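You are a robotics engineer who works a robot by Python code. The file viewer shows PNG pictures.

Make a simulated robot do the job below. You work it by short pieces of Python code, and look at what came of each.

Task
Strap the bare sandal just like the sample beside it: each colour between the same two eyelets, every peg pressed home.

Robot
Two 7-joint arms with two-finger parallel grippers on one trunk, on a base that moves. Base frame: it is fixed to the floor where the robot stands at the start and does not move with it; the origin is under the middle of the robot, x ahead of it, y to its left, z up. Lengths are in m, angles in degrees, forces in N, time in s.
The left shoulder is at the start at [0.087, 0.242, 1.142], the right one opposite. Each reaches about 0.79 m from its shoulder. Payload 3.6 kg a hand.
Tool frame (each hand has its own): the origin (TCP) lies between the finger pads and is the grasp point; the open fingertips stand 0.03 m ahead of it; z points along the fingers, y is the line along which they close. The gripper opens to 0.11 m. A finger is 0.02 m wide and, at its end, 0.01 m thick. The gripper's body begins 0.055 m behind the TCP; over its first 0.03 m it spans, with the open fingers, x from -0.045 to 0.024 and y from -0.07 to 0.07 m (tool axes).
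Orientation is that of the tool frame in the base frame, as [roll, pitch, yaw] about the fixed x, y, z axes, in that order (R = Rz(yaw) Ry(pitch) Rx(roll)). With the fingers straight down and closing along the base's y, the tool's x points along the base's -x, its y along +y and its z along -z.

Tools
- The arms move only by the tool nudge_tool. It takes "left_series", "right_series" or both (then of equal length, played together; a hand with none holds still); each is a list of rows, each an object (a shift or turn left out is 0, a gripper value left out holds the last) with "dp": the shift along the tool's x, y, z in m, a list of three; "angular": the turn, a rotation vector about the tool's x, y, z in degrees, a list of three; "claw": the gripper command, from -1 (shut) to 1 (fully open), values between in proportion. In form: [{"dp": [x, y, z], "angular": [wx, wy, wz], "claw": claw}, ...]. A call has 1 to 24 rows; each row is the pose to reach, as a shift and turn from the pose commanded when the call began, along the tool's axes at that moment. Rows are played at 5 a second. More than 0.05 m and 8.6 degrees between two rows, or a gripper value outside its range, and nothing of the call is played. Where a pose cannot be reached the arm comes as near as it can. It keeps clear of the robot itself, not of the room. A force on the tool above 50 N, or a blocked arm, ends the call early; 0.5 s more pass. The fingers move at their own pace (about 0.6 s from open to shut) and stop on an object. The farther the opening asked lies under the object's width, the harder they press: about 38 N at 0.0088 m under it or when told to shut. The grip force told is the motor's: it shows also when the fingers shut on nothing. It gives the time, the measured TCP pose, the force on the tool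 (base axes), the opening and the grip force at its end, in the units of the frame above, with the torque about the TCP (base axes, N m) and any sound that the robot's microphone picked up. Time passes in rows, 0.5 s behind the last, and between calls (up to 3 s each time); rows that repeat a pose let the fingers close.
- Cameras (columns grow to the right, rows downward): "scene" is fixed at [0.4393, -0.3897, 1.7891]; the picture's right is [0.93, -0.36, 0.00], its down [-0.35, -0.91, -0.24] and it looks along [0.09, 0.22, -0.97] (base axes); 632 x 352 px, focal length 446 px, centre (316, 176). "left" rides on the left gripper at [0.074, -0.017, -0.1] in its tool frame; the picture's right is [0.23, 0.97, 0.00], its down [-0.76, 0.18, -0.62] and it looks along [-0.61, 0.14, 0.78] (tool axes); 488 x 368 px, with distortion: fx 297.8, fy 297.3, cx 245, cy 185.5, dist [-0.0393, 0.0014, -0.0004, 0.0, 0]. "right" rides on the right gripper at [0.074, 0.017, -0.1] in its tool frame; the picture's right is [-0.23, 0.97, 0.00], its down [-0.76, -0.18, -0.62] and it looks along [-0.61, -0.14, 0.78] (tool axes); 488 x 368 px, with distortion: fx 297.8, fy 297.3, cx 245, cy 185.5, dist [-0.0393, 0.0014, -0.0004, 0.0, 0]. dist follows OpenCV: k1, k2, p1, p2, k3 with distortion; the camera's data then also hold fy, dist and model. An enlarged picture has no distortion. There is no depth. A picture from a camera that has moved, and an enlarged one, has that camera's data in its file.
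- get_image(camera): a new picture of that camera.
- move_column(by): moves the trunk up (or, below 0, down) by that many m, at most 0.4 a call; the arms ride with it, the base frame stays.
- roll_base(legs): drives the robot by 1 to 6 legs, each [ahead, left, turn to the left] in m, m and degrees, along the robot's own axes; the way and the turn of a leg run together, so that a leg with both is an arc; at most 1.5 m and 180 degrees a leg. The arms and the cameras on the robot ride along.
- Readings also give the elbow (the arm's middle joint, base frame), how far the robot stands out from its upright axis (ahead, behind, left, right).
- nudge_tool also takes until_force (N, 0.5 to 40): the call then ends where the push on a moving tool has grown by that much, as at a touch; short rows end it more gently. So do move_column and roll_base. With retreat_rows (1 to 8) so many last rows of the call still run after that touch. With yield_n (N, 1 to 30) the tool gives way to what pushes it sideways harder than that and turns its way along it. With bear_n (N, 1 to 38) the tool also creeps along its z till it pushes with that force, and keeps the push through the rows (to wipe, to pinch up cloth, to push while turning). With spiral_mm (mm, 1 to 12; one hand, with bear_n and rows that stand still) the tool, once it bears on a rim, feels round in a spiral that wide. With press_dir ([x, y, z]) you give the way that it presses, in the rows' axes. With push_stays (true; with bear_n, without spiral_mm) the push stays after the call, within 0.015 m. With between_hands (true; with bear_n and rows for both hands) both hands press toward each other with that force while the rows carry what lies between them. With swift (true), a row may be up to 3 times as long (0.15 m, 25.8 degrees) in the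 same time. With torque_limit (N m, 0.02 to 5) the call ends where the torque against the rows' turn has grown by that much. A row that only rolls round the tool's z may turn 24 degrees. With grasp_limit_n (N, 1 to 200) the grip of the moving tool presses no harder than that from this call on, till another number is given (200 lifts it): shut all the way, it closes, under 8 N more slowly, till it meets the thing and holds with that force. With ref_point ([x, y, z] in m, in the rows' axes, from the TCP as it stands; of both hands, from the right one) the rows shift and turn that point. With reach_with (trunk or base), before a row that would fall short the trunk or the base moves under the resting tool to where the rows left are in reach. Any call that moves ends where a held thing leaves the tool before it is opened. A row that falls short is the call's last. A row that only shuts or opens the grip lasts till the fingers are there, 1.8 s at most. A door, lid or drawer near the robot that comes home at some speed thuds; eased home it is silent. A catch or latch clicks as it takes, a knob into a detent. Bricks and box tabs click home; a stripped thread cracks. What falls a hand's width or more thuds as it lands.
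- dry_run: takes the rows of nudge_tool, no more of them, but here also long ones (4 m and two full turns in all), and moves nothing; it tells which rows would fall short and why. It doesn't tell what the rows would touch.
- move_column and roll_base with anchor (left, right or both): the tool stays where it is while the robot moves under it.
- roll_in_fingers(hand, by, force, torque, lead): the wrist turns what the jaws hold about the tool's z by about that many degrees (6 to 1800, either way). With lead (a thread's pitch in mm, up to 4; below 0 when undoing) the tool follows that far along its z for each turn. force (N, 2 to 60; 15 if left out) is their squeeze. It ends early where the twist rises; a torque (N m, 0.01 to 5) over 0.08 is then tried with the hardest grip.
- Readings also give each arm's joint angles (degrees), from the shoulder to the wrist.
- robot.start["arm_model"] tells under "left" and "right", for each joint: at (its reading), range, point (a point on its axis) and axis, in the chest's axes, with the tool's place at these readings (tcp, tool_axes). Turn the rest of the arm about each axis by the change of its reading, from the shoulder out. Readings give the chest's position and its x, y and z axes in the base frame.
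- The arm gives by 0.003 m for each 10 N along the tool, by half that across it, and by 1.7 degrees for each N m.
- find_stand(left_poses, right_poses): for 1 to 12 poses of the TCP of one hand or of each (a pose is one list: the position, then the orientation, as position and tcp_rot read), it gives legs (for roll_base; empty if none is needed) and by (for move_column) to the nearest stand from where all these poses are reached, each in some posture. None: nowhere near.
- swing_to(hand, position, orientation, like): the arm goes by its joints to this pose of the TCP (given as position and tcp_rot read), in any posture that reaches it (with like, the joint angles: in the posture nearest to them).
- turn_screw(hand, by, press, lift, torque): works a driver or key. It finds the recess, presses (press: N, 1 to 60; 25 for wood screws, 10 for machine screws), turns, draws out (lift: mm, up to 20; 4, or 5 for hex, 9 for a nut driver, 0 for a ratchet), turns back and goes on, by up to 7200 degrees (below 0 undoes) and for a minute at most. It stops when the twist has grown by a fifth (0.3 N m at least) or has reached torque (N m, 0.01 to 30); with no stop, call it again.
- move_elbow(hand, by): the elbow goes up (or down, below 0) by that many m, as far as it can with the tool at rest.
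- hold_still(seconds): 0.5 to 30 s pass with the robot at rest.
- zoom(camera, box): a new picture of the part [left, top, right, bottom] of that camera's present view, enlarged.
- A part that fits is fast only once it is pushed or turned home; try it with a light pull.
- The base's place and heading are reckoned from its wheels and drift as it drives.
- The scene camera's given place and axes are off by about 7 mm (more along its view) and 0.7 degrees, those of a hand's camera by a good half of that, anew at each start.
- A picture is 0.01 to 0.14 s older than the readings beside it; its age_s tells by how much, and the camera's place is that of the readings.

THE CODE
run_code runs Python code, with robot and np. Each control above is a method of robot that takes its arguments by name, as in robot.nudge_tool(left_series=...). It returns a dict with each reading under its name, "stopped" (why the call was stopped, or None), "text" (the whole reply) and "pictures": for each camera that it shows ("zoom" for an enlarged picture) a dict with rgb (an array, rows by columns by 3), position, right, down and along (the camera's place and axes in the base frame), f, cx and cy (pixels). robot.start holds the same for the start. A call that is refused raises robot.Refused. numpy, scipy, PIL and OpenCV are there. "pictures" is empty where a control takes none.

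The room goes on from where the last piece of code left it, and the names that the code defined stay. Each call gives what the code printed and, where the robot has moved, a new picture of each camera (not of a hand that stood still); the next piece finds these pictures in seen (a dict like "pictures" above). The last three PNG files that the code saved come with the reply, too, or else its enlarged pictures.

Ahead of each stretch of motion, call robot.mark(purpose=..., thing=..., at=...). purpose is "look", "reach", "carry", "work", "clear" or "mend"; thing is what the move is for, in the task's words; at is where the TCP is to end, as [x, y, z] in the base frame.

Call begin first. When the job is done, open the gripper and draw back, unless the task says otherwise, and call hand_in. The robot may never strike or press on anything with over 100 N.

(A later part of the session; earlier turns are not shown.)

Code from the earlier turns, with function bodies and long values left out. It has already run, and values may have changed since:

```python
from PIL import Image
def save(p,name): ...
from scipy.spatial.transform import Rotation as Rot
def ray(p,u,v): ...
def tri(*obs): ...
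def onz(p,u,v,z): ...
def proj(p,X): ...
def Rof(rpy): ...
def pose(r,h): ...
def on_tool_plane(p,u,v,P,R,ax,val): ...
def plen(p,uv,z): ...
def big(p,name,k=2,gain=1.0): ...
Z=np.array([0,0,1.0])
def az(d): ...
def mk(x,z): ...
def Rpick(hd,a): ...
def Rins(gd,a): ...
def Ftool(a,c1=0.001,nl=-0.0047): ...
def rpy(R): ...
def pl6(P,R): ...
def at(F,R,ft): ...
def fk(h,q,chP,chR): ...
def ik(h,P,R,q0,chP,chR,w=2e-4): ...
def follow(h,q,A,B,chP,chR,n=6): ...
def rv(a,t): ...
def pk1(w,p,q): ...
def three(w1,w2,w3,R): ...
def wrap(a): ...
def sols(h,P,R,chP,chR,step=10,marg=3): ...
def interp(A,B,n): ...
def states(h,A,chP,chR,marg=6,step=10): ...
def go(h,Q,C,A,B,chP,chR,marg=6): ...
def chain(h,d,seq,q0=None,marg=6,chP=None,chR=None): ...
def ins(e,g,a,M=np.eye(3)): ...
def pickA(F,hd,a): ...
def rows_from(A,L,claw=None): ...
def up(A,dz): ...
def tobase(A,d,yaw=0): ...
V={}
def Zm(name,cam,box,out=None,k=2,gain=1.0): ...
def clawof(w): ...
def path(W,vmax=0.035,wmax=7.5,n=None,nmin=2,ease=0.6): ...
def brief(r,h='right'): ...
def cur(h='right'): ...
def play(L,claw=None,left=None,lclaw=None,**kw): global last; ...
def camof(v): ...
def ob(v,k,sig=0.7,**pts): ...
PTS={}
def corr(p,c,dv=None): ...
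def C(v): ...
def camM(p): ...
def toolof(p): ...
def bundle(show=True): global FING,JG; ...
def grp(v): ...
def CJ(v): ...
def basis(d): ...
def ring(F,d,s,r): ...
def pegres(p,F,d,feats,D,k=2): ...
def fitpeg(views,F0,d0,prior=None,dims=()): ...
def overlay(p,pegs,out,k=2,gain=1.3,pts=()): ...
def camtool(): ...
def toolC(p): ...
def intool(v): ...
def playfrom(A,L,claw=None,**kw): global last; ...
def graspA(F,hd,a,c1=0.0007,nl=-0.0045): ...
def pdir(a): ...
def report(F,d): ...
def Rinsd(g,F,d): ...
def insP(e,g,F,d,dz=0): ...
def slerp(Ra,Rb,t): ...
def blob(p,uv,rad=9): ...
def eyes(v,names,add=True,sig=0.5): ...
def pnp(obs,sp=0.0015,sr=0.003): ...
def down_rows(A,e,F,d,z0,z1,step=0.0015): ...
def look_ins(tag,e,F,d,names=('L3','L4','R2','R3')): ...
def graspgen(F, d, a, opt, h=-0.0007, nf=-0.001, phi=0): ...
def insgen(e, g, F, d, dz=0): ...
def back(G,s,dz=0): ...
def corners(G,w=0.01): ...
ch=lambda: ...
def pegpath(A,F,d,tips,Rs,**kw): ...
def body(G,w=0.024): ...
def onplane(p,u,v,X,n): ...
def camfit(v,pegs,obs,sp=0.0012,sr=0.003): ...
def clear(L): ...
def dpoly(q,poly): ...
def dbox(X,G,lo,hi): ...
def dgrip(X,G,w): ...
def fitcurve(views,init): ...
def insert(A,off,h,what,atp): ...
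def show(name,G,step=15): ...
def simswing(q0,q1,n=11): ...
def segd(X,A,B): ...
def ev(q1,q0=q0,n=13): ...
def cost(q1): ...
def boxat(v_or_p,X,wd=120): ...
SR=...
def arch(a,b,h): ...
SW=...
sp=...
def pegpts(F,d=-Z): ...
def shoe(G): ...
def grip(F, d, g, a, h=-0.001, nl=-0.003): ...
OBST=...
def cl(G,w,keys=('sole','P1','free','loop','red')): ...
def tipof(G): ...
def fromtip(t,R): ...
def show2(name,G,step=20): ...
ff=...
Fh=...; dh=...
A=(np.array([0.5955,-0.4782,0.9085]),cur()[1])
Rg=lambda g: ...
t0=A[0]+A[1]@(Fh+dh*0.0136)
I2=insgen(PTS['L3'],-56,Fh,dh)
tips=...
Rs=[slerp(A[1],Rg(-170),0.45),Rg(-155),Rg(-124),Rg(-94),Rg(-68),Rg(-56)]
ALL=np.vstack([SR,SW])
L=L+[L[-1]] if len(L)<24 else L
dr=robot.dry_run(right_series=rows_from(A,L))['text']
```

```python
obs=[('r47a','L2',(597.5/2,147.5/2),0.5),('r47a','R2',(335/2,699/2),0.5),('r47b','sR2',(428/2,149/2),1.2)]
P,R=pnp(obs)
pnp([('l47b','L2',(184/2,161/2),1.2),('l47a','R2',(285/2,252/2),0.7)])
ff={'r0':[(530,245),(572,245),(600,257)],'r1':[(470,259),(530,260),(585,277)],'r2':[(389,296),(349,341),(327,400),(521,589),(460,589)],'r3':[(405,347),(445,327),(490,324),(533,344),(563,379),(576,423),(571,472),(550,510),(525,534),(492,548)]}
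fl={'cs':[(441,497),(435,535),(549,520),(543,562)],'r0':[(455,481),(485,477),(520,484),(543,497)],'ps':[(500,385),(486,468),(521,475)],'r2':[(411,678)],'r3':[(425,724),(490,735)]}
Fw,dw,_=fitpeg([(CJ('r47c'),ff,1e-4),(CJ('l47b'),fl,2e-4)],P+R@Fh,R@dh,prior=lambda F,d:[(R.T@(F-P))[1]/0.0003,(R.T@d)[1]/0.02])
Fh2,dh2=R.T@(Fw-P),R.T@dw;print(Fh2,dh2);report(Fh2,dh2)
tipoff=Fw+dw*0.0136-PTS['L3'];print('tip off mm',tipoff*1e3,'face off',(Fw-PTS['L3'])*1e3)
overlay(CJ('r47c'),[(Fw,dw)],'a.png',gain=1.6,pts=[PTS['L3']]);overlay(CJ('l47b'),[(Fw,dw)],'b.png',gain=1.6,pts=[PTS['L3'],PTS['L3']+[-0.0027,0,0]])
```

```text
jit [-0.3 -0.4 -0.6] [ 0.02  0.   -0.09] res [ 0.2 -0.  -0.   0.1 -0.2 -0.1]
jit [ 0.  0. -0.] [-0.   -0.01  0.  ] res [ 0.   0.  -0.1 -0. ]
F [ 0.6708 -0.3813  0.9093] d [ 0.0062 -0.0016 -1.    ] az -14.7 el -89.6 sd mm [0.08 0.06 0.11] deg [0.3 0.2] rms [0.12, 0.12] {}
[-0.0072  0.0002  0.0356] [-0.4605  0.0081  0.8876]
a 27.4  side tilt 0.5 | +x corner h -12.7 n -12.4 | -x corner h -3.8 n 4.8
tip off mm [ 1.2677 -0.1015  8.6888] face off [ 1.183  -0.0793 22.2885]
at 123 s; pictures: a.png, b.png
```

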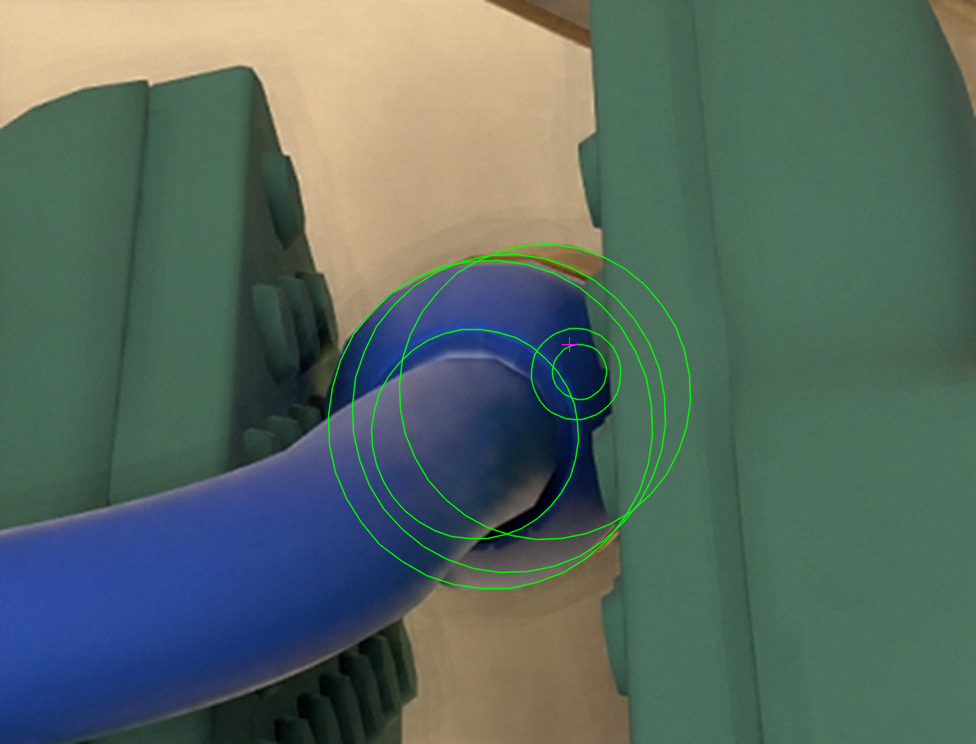

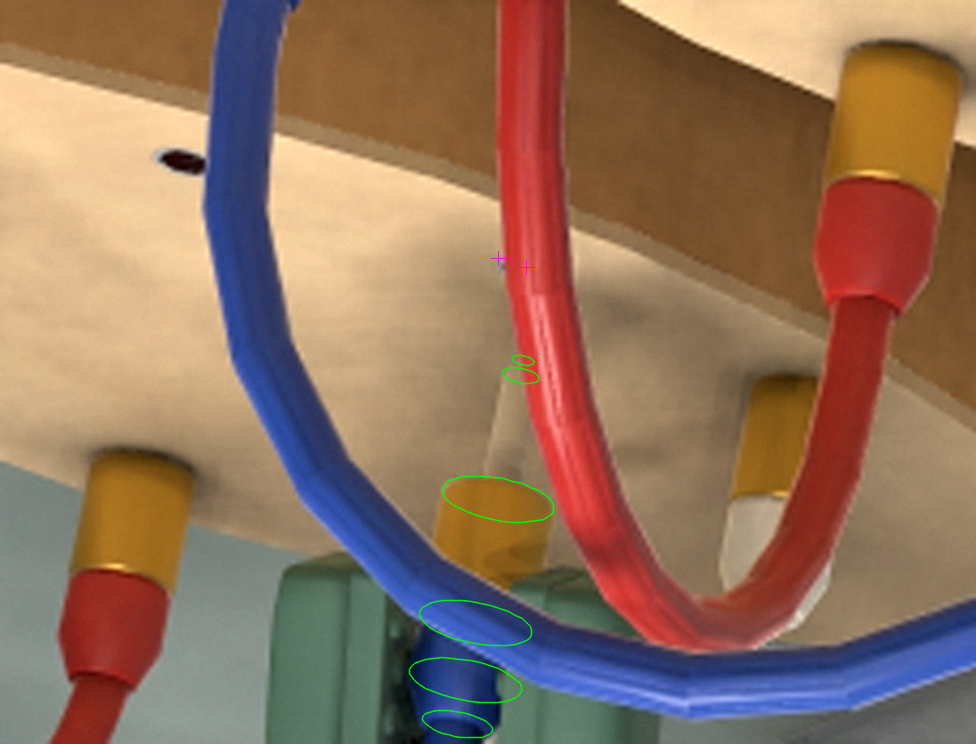

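```python
Fh,dh=Fh2,dh2;I2=insgen(PTS['L3'],-56,Fh,dh)
A=cur()
ok=insert(A,[-0.0012,0.0001,0],0.0087,'blue strap, second peg into the third left eyelet',I2[0])
V['r48']=robot.get_image(camera='right')['pictures']['right'];V['l48']=robot.get_image(camera='left')['pictures']['left']
Zm('l48b','left',boxat(C('l48'),PTS['L3']+0.008*Z,32),'a.png',2,1.5)
Zm('r48a','right',[110,90,320,248],'b.png',2,1.2)
```

```text
t 126.2 stopped None | right [0.6745, -0.3897, 0.9295] [-179.7, -27.3, 123.4] F [-1.6, -1.8, 4.5] T [-0.04, 0.07, 0.0] w 0.0092 g 37.8 q [102.6, 51.2, -105.2, 59.1, -94.6, 112.6, -155.2] el [0.4363, -0.4712, 1.1504]
  > right joints allow a turn about the tool's z of: [320.0, -10.0]
sank 0.015600000000000058
t 128.1 stopped None | right [0.6753, -0.39, 0.9224] [-180.0, -27.8, 123.4] F [-1.5, -0.4, 14.3] T [0.09, 0.11, 0.01] w 0.0092 g 38.1 q [101.4, 50.9, -104.9, 58.0, -94.0, 112.0, -155.9] el [0.4403, -0.4688, 1.1421]
  > right joints allow a turn about the tool's z of: [320.0, -10.0]
  > heard: snap
sank 0.022700000000000053
at 128 s; pictures: scene, right, a.png, b.png
```

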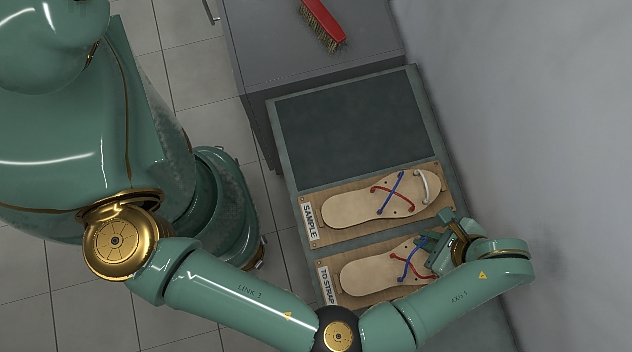

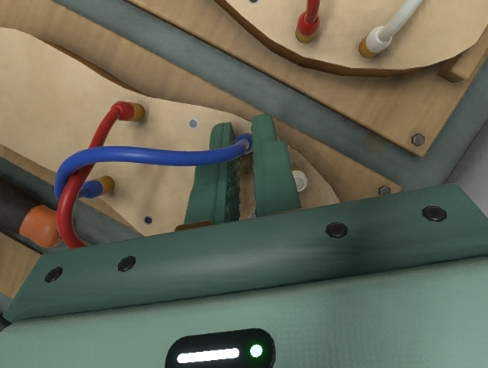

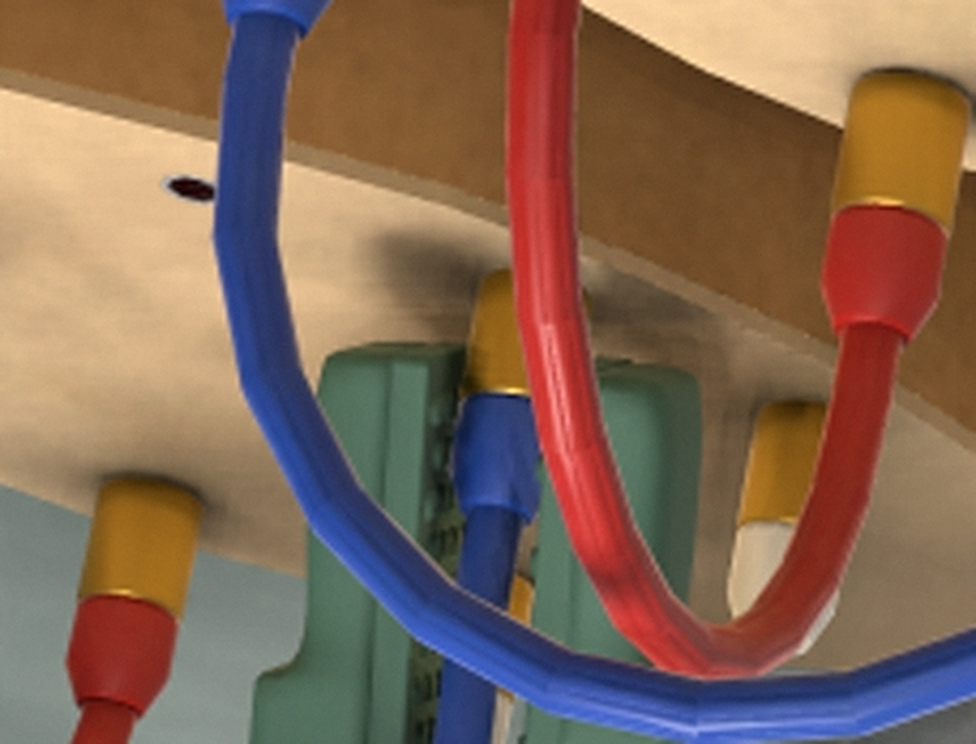

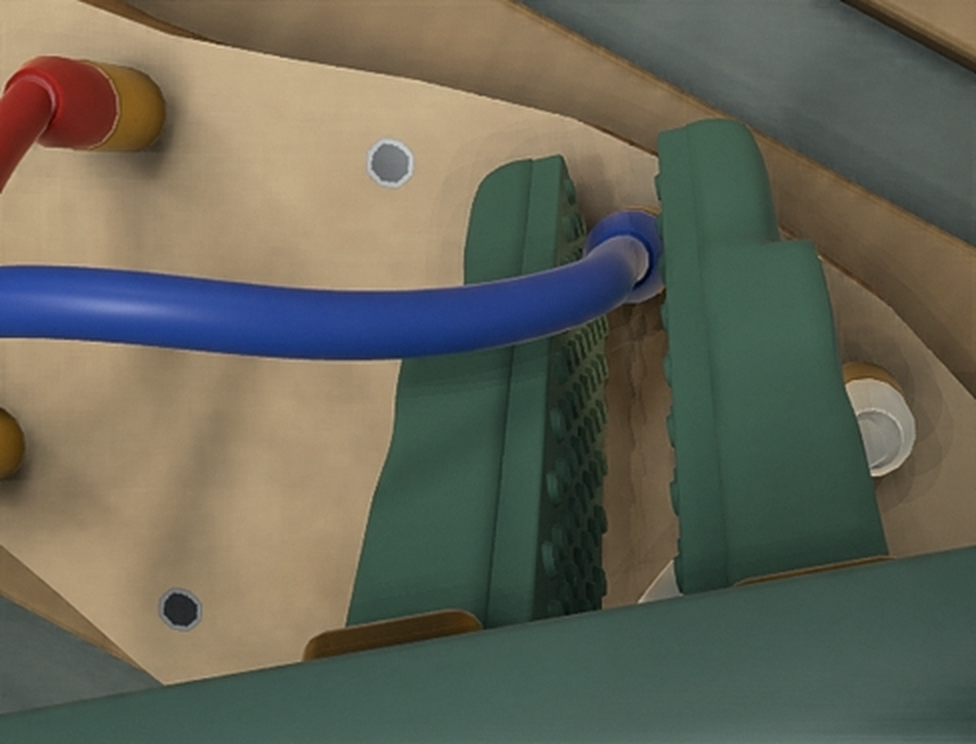

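```python
Zm('l48a','left',[168,143,228,188],None)
e=eyes('l48a',['R2'],add=False)
pnp([('l48b','L2',(192/2,188/2),1.2),('l48a','R2',e['R2'],0.7)])
overlay(CJ('l48b'),[(PTS[n],-Z) for n in('L3','R3','L4')]+[(sp['R3'],-Z)],'a.png',gain=1.6)
overlay(CJ('l48a'),[(PTS[n],-Z) for n in('L1','R1','R3','R4','L3','L4')],'b.png',gain=1.4)
```

```text
R2 [144.3 118.7] off mm [0.6 0.3] size mm [4.7 1.8]
jit [ 0.2  0.1 -0.1] [ 0.01 -0.04  0.04] res [ 0.5  0.3 -0.6 -0.4]
at 128 s; pictures: a.png, b.png
```

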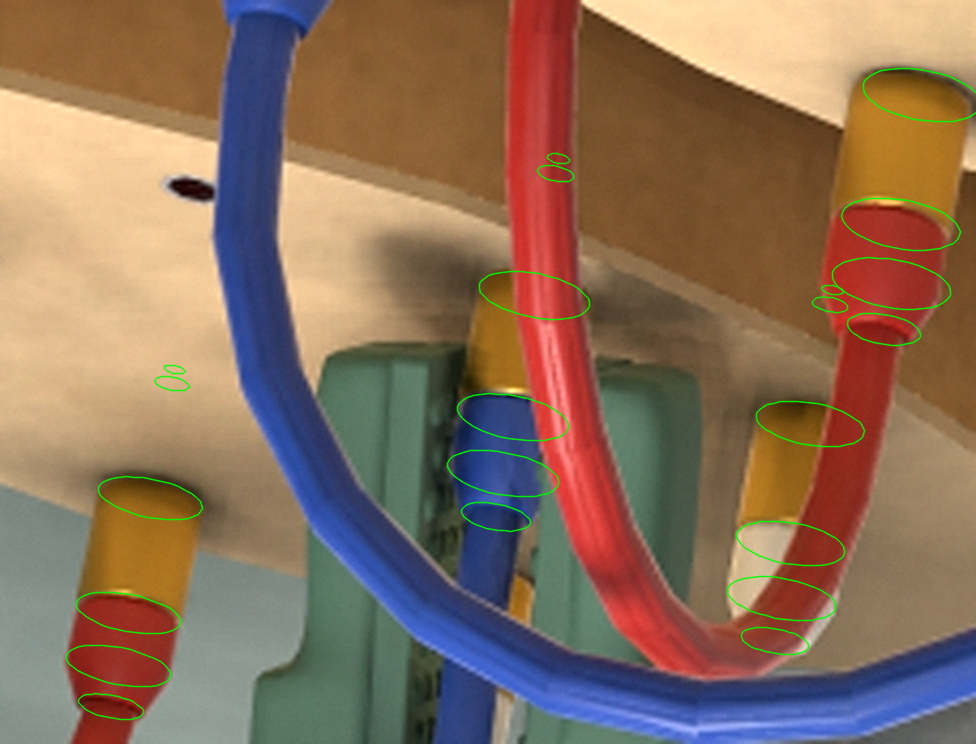

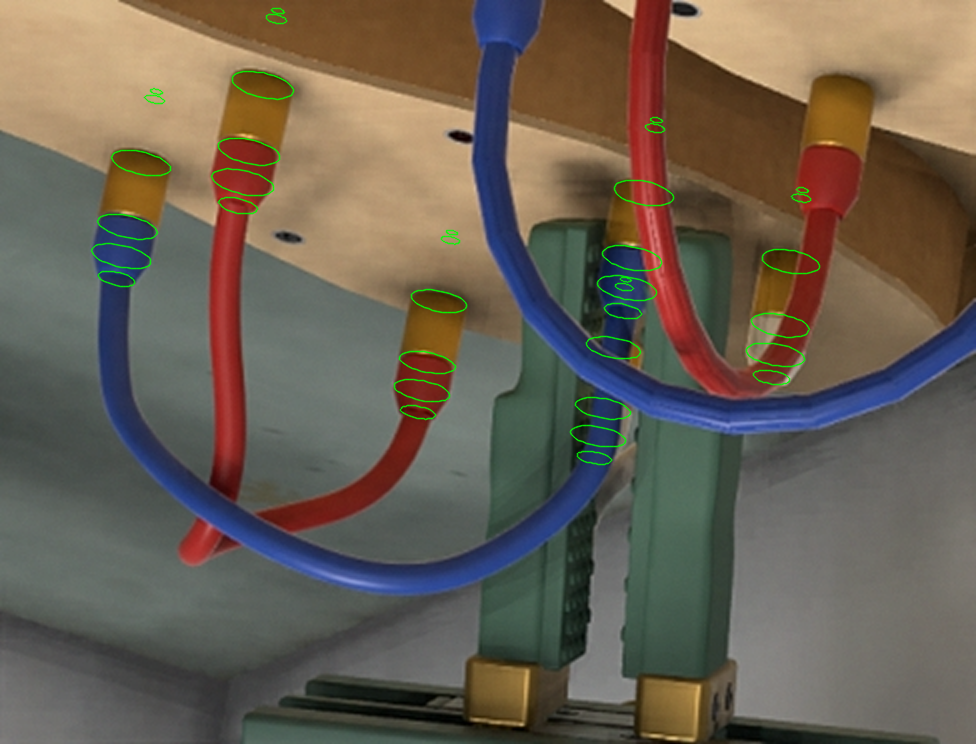

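```python
P,R=pnp([('r48a','L2',(390/2,163/2),0.5),('r48a','R2',(181/2,609/2),0.5)])
SB2=fitcurve([(CJ('l48a'),[(114,340),(125,415),(170,475),(240,525),(320,562),(410,579),(490,562),(555,518),(595,465),(615,380)]),(CJ('r48'),[(150,384),(125,370),(135,335),(190,310),(280,311),(370,317),(450,308)])],arch(PTS['R1']+0.0217*Z,PTS['L3']+0.0217*Z,0.05));print(SB2[::3].round(3))
OBST['blue']=(SB2,0.003);OBST['PL3']=(pegpts(PTS['L3']),0.005)
A=(P,R);ty=R[:,1]
def lean(Rm,deg): return Rm@Rot.from_rotvec([0,np.radians(deg),0]).as_matrix()
sgn=1 if lean(R,5)[2,2]<R[2,2] else -1
t=tipof(A);zb=-R[:,2]
Wt=[(t,R),(t+0.024*zb,lean(R,sgn*3)),(t+0.05*zb+0.002*Z,lean(R,sgn*10)),(t+0.05*zb+np.array([-0.012,-0.006,0.06]),lean(R,sgn*15))]
Rend=Rot.from_rotvec([0,0,np.radians(-35)]).as_matrix()@lean(R,sgn*17)
Wt+=[(np.array([0.60,-0.42,1.07]),slerp(Wt[-1][1],Rend,0.5)),(np.array([0.47,-0.44,1.10]),Rend)]
Lr=[fromtip(*x) for x in path(Wt,vmax=0.028,wmax=7)]
cw=[0.016 if tipof(X)[2]<0.985 else 0.11 for X in Lr]
print(cl(A,0.009,('blue','PL3','white','own','red')),cl(A,0.016,('blue','PL3','white','own','red')))
for X,w in zip(Lr,cw): print(tipof(X).round(3),w,cl(X,w,('blue','PL3','white','own','red','samp'))[:5])
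L=[up(A,0.0028),up(A,0.0035),up(A,0.0035)]+[up(X,0.0035) for X in Lr];print(len(L))
print(robot.dry_run(right_series=rows_from(A,L))['text'][:900])
```

```text
jit [-0.8  0.6  0.5] [-0.02 -0.02 -0.01] res [-0.1  0.1  0.1 -0.1]
len 0.163 cost 42.5
[[ 0.599 -0.436  0.909]
 [ 0.6   -0.426  0.928]
 [ 0.607 -0.422  0.94 ]
 [ 0.614 -0.42   0.946]
 [ 0.618 -0.417  0.95 ]
 [ 0.618 -0.41   0.954]
 [ 0.622 -0.401  0.958]
 [ 0.637 -0.394  0.961]
 [ 0.653 -0.388  0.959]
 [ 0.664 -0.384  0.949]
 [ 0.669 -0.382  0.935]
 [ 0.67  -0.381  0.919]]
({'blue': 1, 'PL3': -1, 'white': 4, 'own': 3, 'red': 25}, 'shoe', 105, 'wall', 19, 'low', 0.8905) ({'blue': 4, 'PL3': 3, 'white': 4, 'own': 3, 'red': 25}, 'shoe', 105, 'wall', 19, 'low', 0.8905)
[ 0.671 -0.383  0.906] 0.016 ({'blue': 4, 'PL3': 3, 'white': 4, 'own': 4, 'red': 32, 'samp': 44}, 'shoe', 110, 'wall', 18)
[ 0.675 -0.389  0.92 ] 0.016 ({'blue': 4, 'PL3': 12, 'white': 4, 'own': 5, 'red': 34, 'samp': 51}, 'shoe', 119, 'wall', 19)
[ 0.68  -0.397  0.939] 0.016 ({'blue': 7, 'PL3': 31, 'white': 11, 'own': 23, 'red': 38, 'samp': 63}, 'shoe', 134, 'wall', 26)
[ 0.678 -0.4    0.963] 0.016 ({'blue': 11, 'PL3': 53, 'white': 29, 'own': 48, 'red': 42, 'samp': 74}, 'shoe', 150, 'wall', 35)
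[ 0.672 -0.402  0.989] 0.11 ({'blue': 36, 'PL3': 90, 'white': 73, 'own': 77, 'red': 33, 'samp': 79}, 'shoe', 169, 'wall', 46)
[ 0.662 -0.406  1.014] 0.11 ({'blue': 60, 'PL3': 107, 'white': 91, 'own': 99, 'red': 57, 'samp': 99}, 'shoe', 184, 'wall', 58)
[ 0.643 -0.411  1.038] 0.11 ({'blue': 84, 'PL3': 126, 'white': 105, 'own': 123, 'red': 84, 'samp': 118}, 'shoe', 198, 'wall', 80)
[ 0.619 -0.416  1.059] 0.11 ({'blue': 97, 'PL3': 146, 'white': 122, 'own': 145, 'red': 113, 'samp': 138}, 'shoe', 210, 'wall', 108)
[ 0.595 -0.421  1.072] 0.11 ({'blue': 108, 'PL3': 160, 'white': 135, 'own': 162, 'red': 119, 'samp': 154}, 'shoe', 218, 'wall', 135)
[ 0.571 -0.425  1.082] 0.11 ({'blue': 118, 'PL3': 174, 'white': 149, 'own': 171, 'red': 124, 'samp': 168}, 'shoe', 224, 'wall', 162)
[ 0.546 -0.429  1.089] 0.11 ({'blue': 128, 'PL3': 189, 'white': 166, 'own': 179, 'red': 131, 'samp': 180}, 'shoe', 229, 'wall', 188)
[ 0.523 -0.433  1.095] 0.11 ({'blue': 139, 'PL3': 204, 'white': 182, 'own': 186, 'red': 140, 'samp': 193}, 'shoe', 232, 'wall', 214)
[ 0.501 -0.436  1.098] 0.11 ({'blue': 149, 'PL3': 217, 'white': 198, 'own': 194, 'red': 150, 'samp': 204}, 'shoe', 234, 'wall', 234)
[ 0.483 -0.438  1.1  ] 0.11 ({'blue': 159, 'PL3': 228, 'white': 211, 'own': 200, 'red': 159, 'samp': 214}, 'shoe', 234, 'wall', 252)
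[ 0.47 -0.44  1.1 ] 0.11 ({'blue': 165, 'PL3': 236, 'white': 220, 'own': 205, 'red': 166, 'samp': 221}, 'shoe', 234, 'wall', 265)
18
every row is in reach
at 128 s; pictures: scene
```

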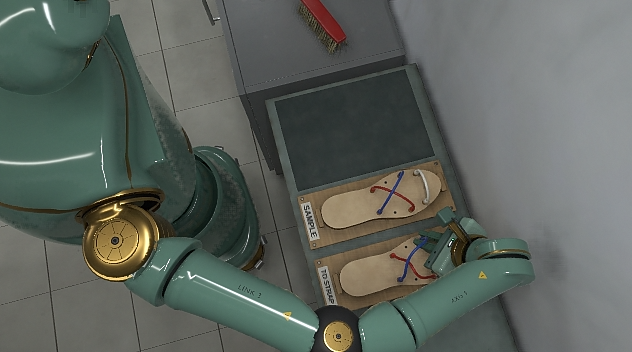

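```python
overlay(CJ('l44a'),[(PTS[n],-Z) for n in('R3','R4','L1','R1')],'t.png',k=4,gain=1.5)
im=Image.open('t.png');im.crop((1300,760,1952,1250)).resize((1304,980),Image.LANCZOS).save('a.png')
big(V['l44a'],'t.png',4,1.5);im=Image.open('t.png');im.crop((1300,760,1952,1250)).resize((1304,980),Image.LANCZOS).save('b.png')
import os;os.remove('t.png')
```

```text
at 128 s; pictures: a.png, b.png
```

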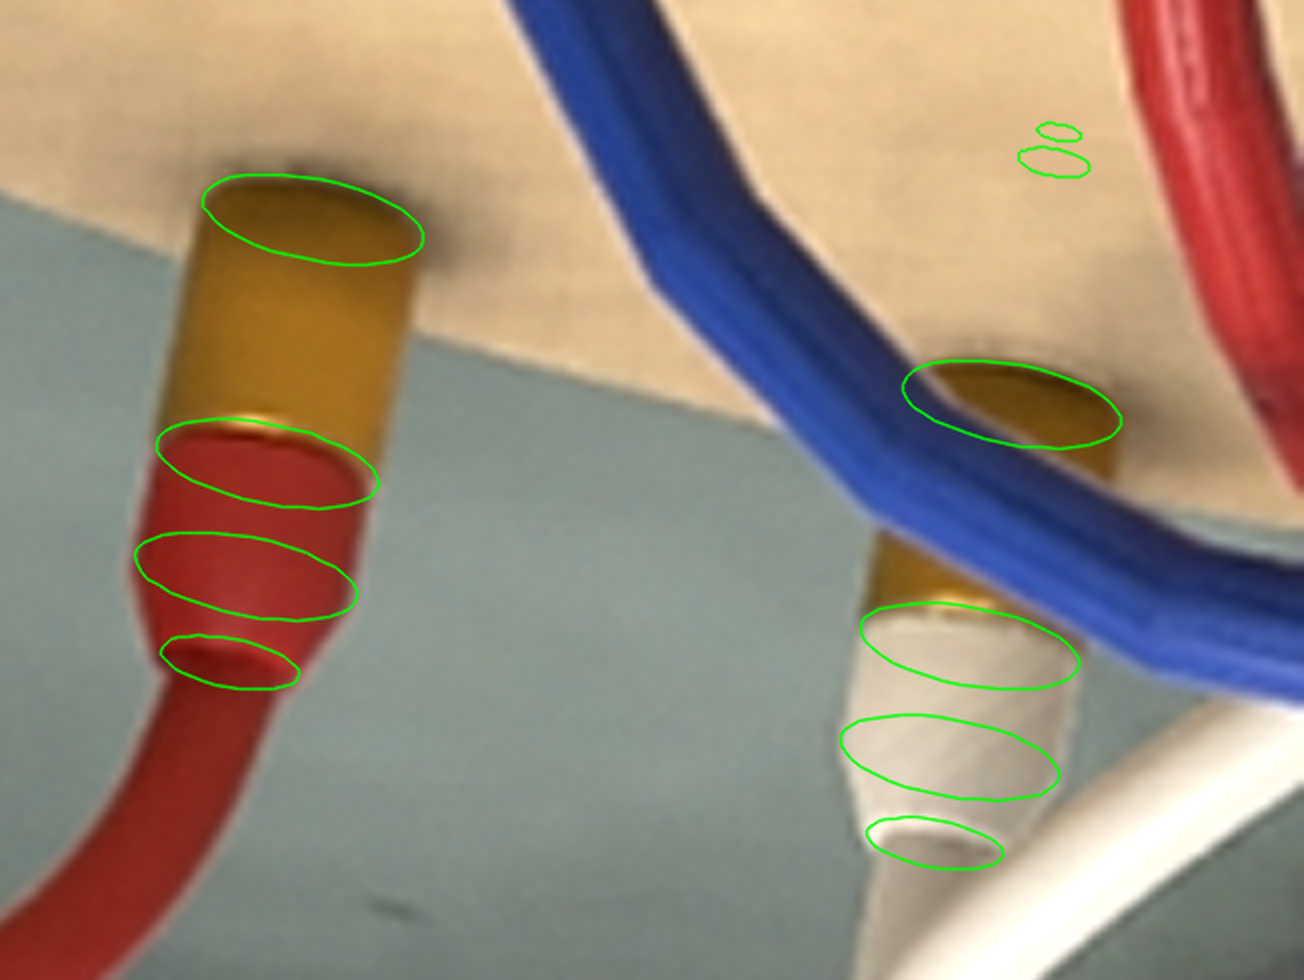

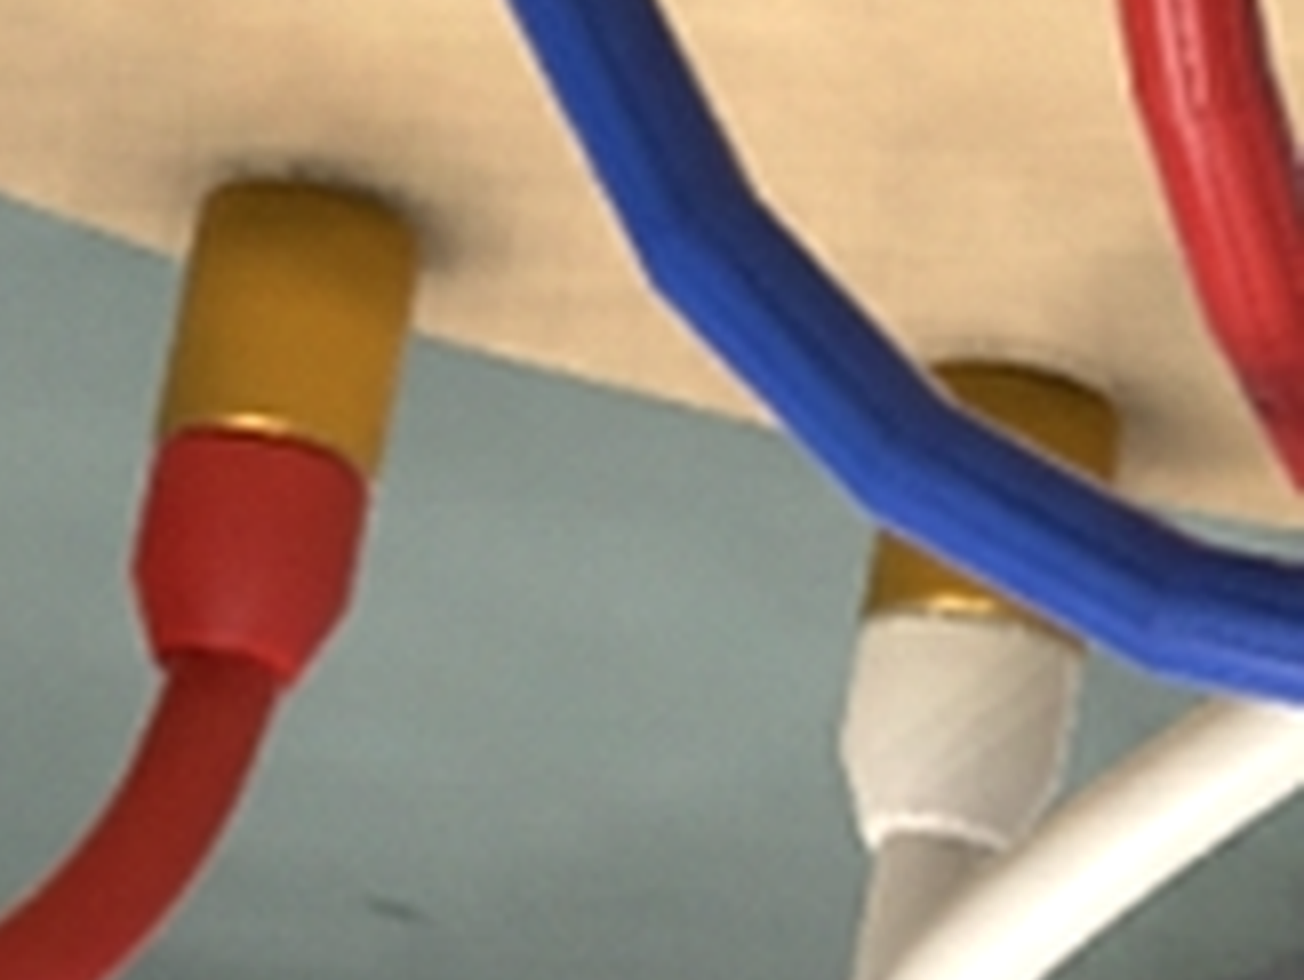

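```python
cw=[clawof(0.016)]*3+[clawof(0.016) if tipof(X)[2]<1.03 else 1.0 for X in Lr]
robot.mark(purpose='clear',thing='blue strap and the strapped sandal',at=[float(x) for x in Lr[-1][0]])
playfrom(A,L,claw=cw)
V['l49']=robot.get_image(camera='left')['pictures']['left']
Zm('s49a','scene',[300,155,490,315],'a.png',2,1.2)
Zm('l49a','left',[165,130,235,190],'b.png',2,1.3)
V['r49']=robot.get_image(camera='right')['pictures']['right'];big(V['r49'],'c.png',2,1.1)
```

```text
t 132.1 stopped None | right [0.4671, -0.4475, 1.1308] [179.8, -10.6, 88.6] F [0.3, 0.2, 0.5] T [0.02, -0.01, -0.01] w 0.1102 g 0.0 q [152.5, 92.1, -106.4, 112.6, -139.5, 163.3, -131.9] el [0.2359, -0.5543, 1.1545]
  > right joints allow a turn about the tool's z of: [300.0, -40.0]
at 132 s; pictures: scene, right, a.png, b.png, c.png
```

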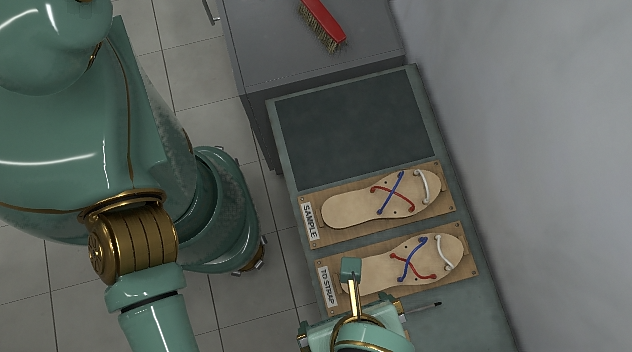

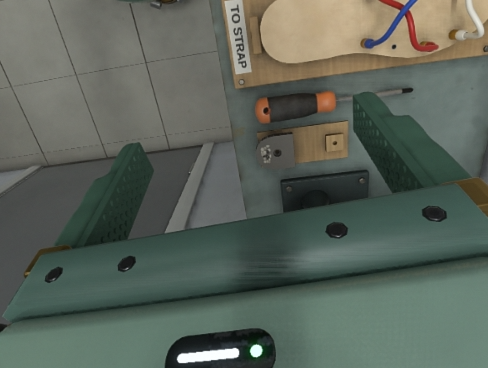

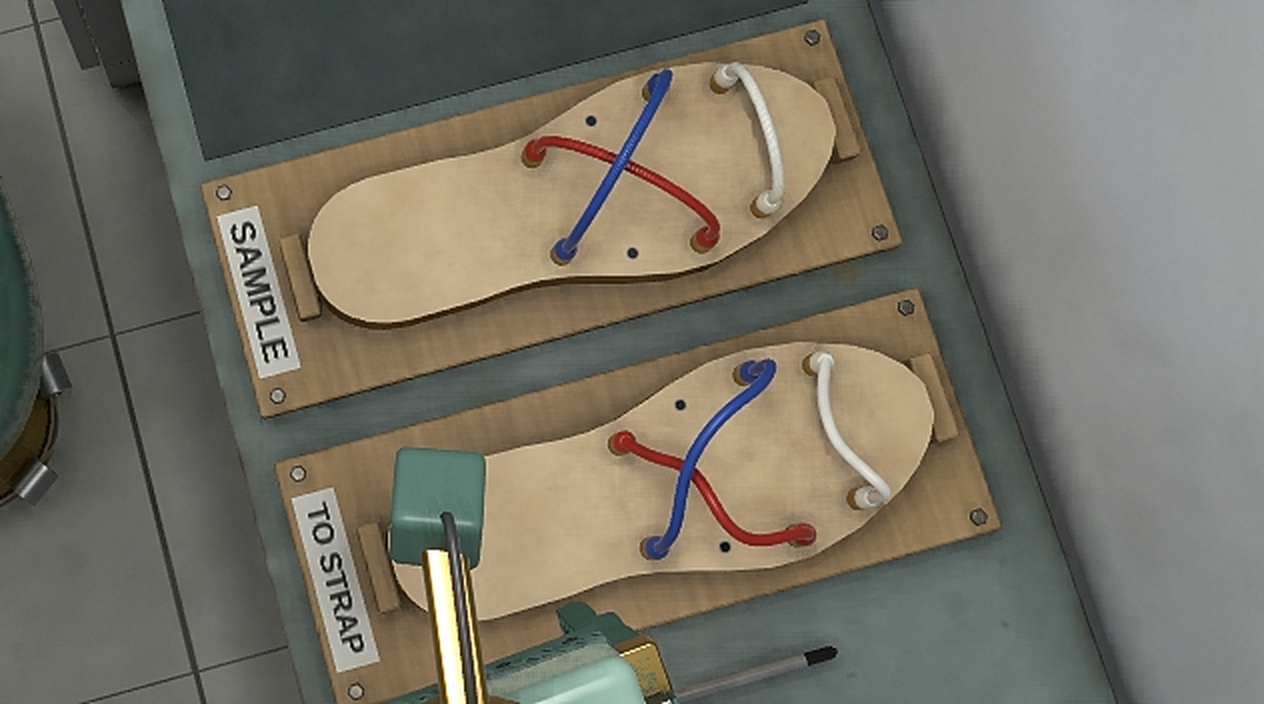

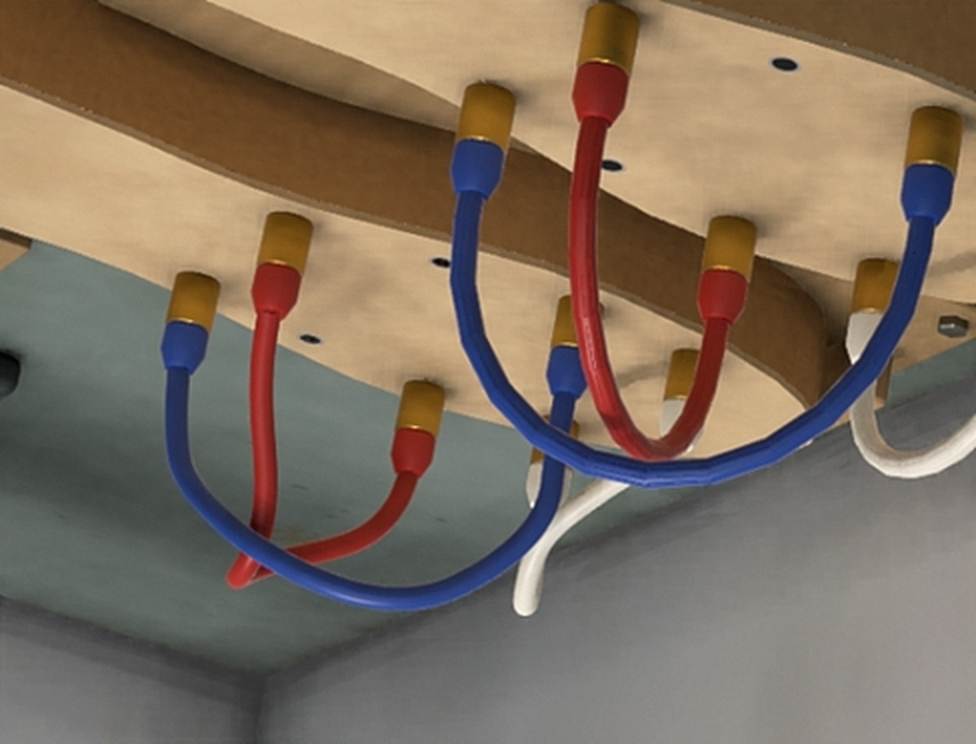

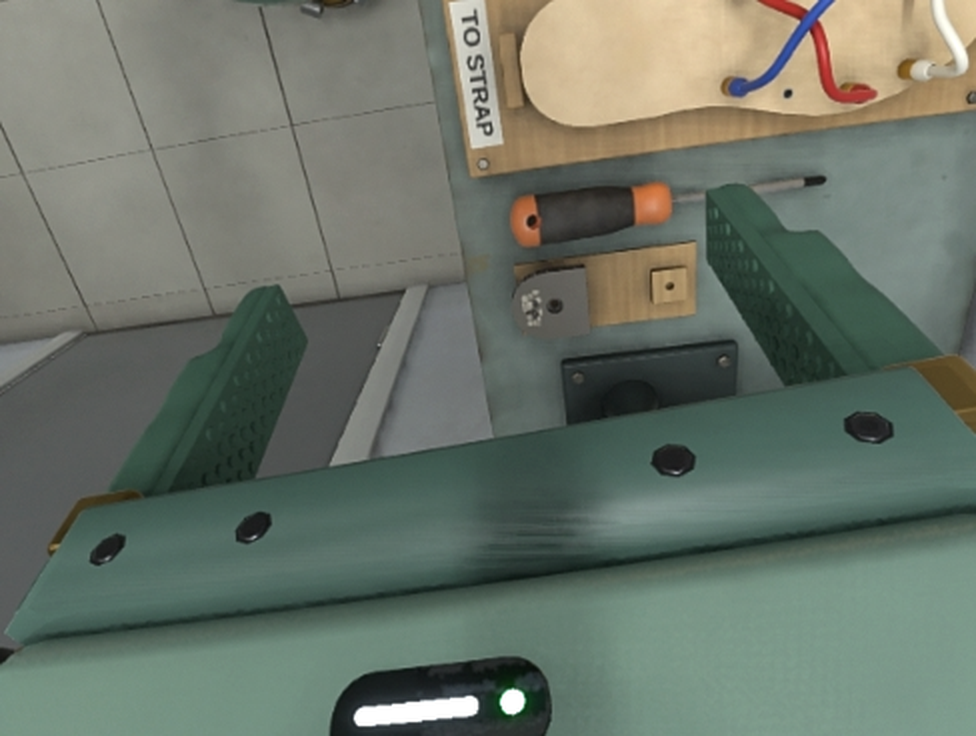

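```python
e=eyes('l49a',['R2'],add=False);pnp([('l49a','R2',e['R2'],0.7)])
overlay(CJ('l49a'),[(PTS[n],-Z) for n in('L1','R1','R3','R4','L3','L4')],'a.png',gain=1.4)
s0=robot.start['pictures']['scene']['rgb'];s1=robot.get_image(camera='scene')['pictures']['scene']['rgb']
Image.fromarray(np.hstack([s0[:,220:540],s1[:,220:540]]).astype(np.uint8)).resize((1280,704),Image.LANCZOS).save('b.png')
```

```text
R2 [155.2 169.8] off mm [-0.5  0.8] size mm [4.7 1.9]
jit [ 0.1 -0.2  0. ] [0.04 0.03 0.01] res [ 0. -0.]
at 132 s; pictures: a.png, b.png
```

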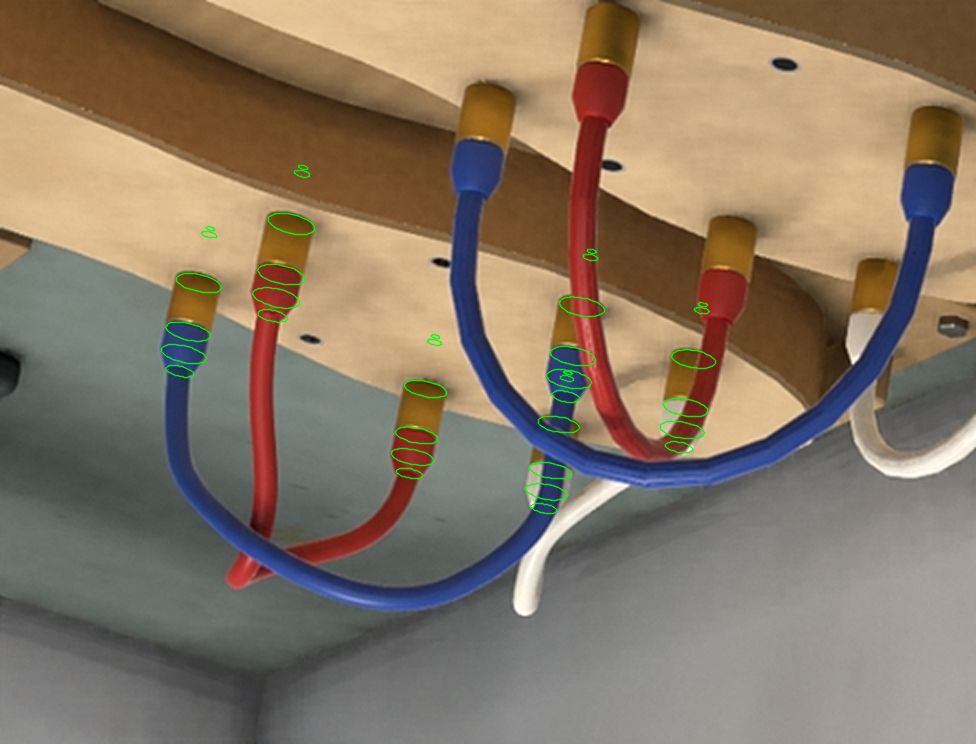

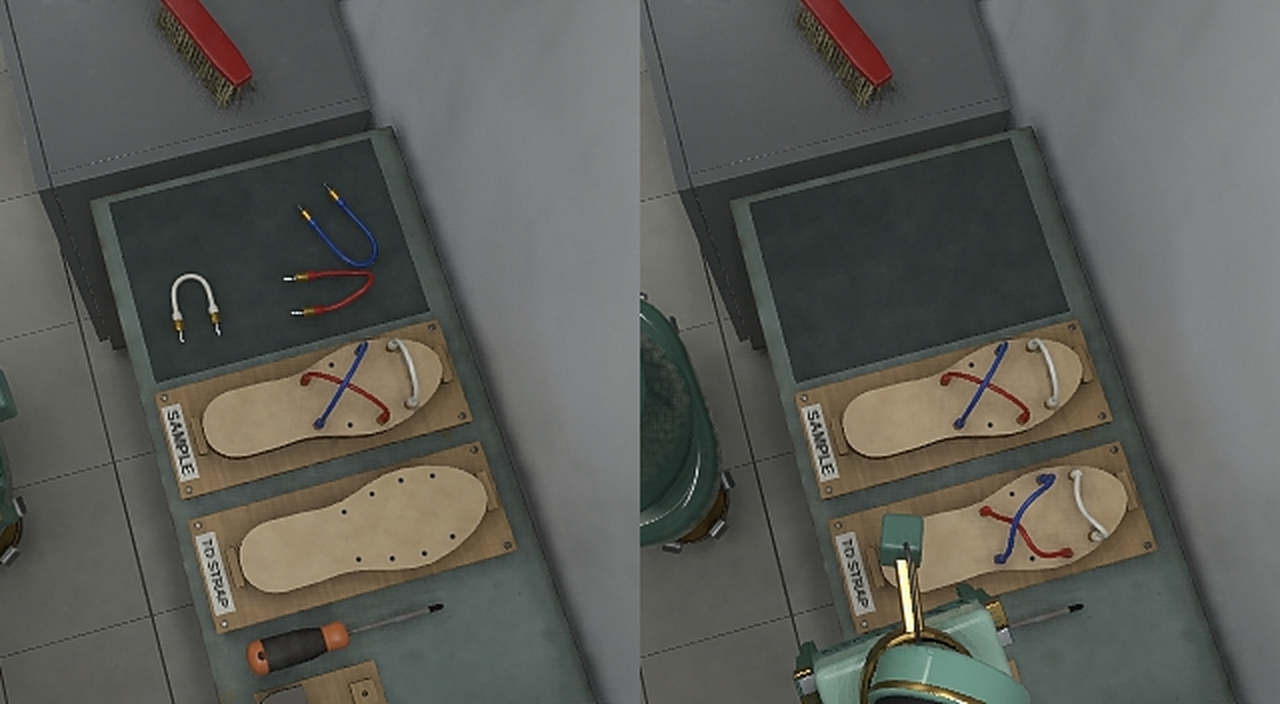

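Request:
hand_in()

```text
Handed in.
```

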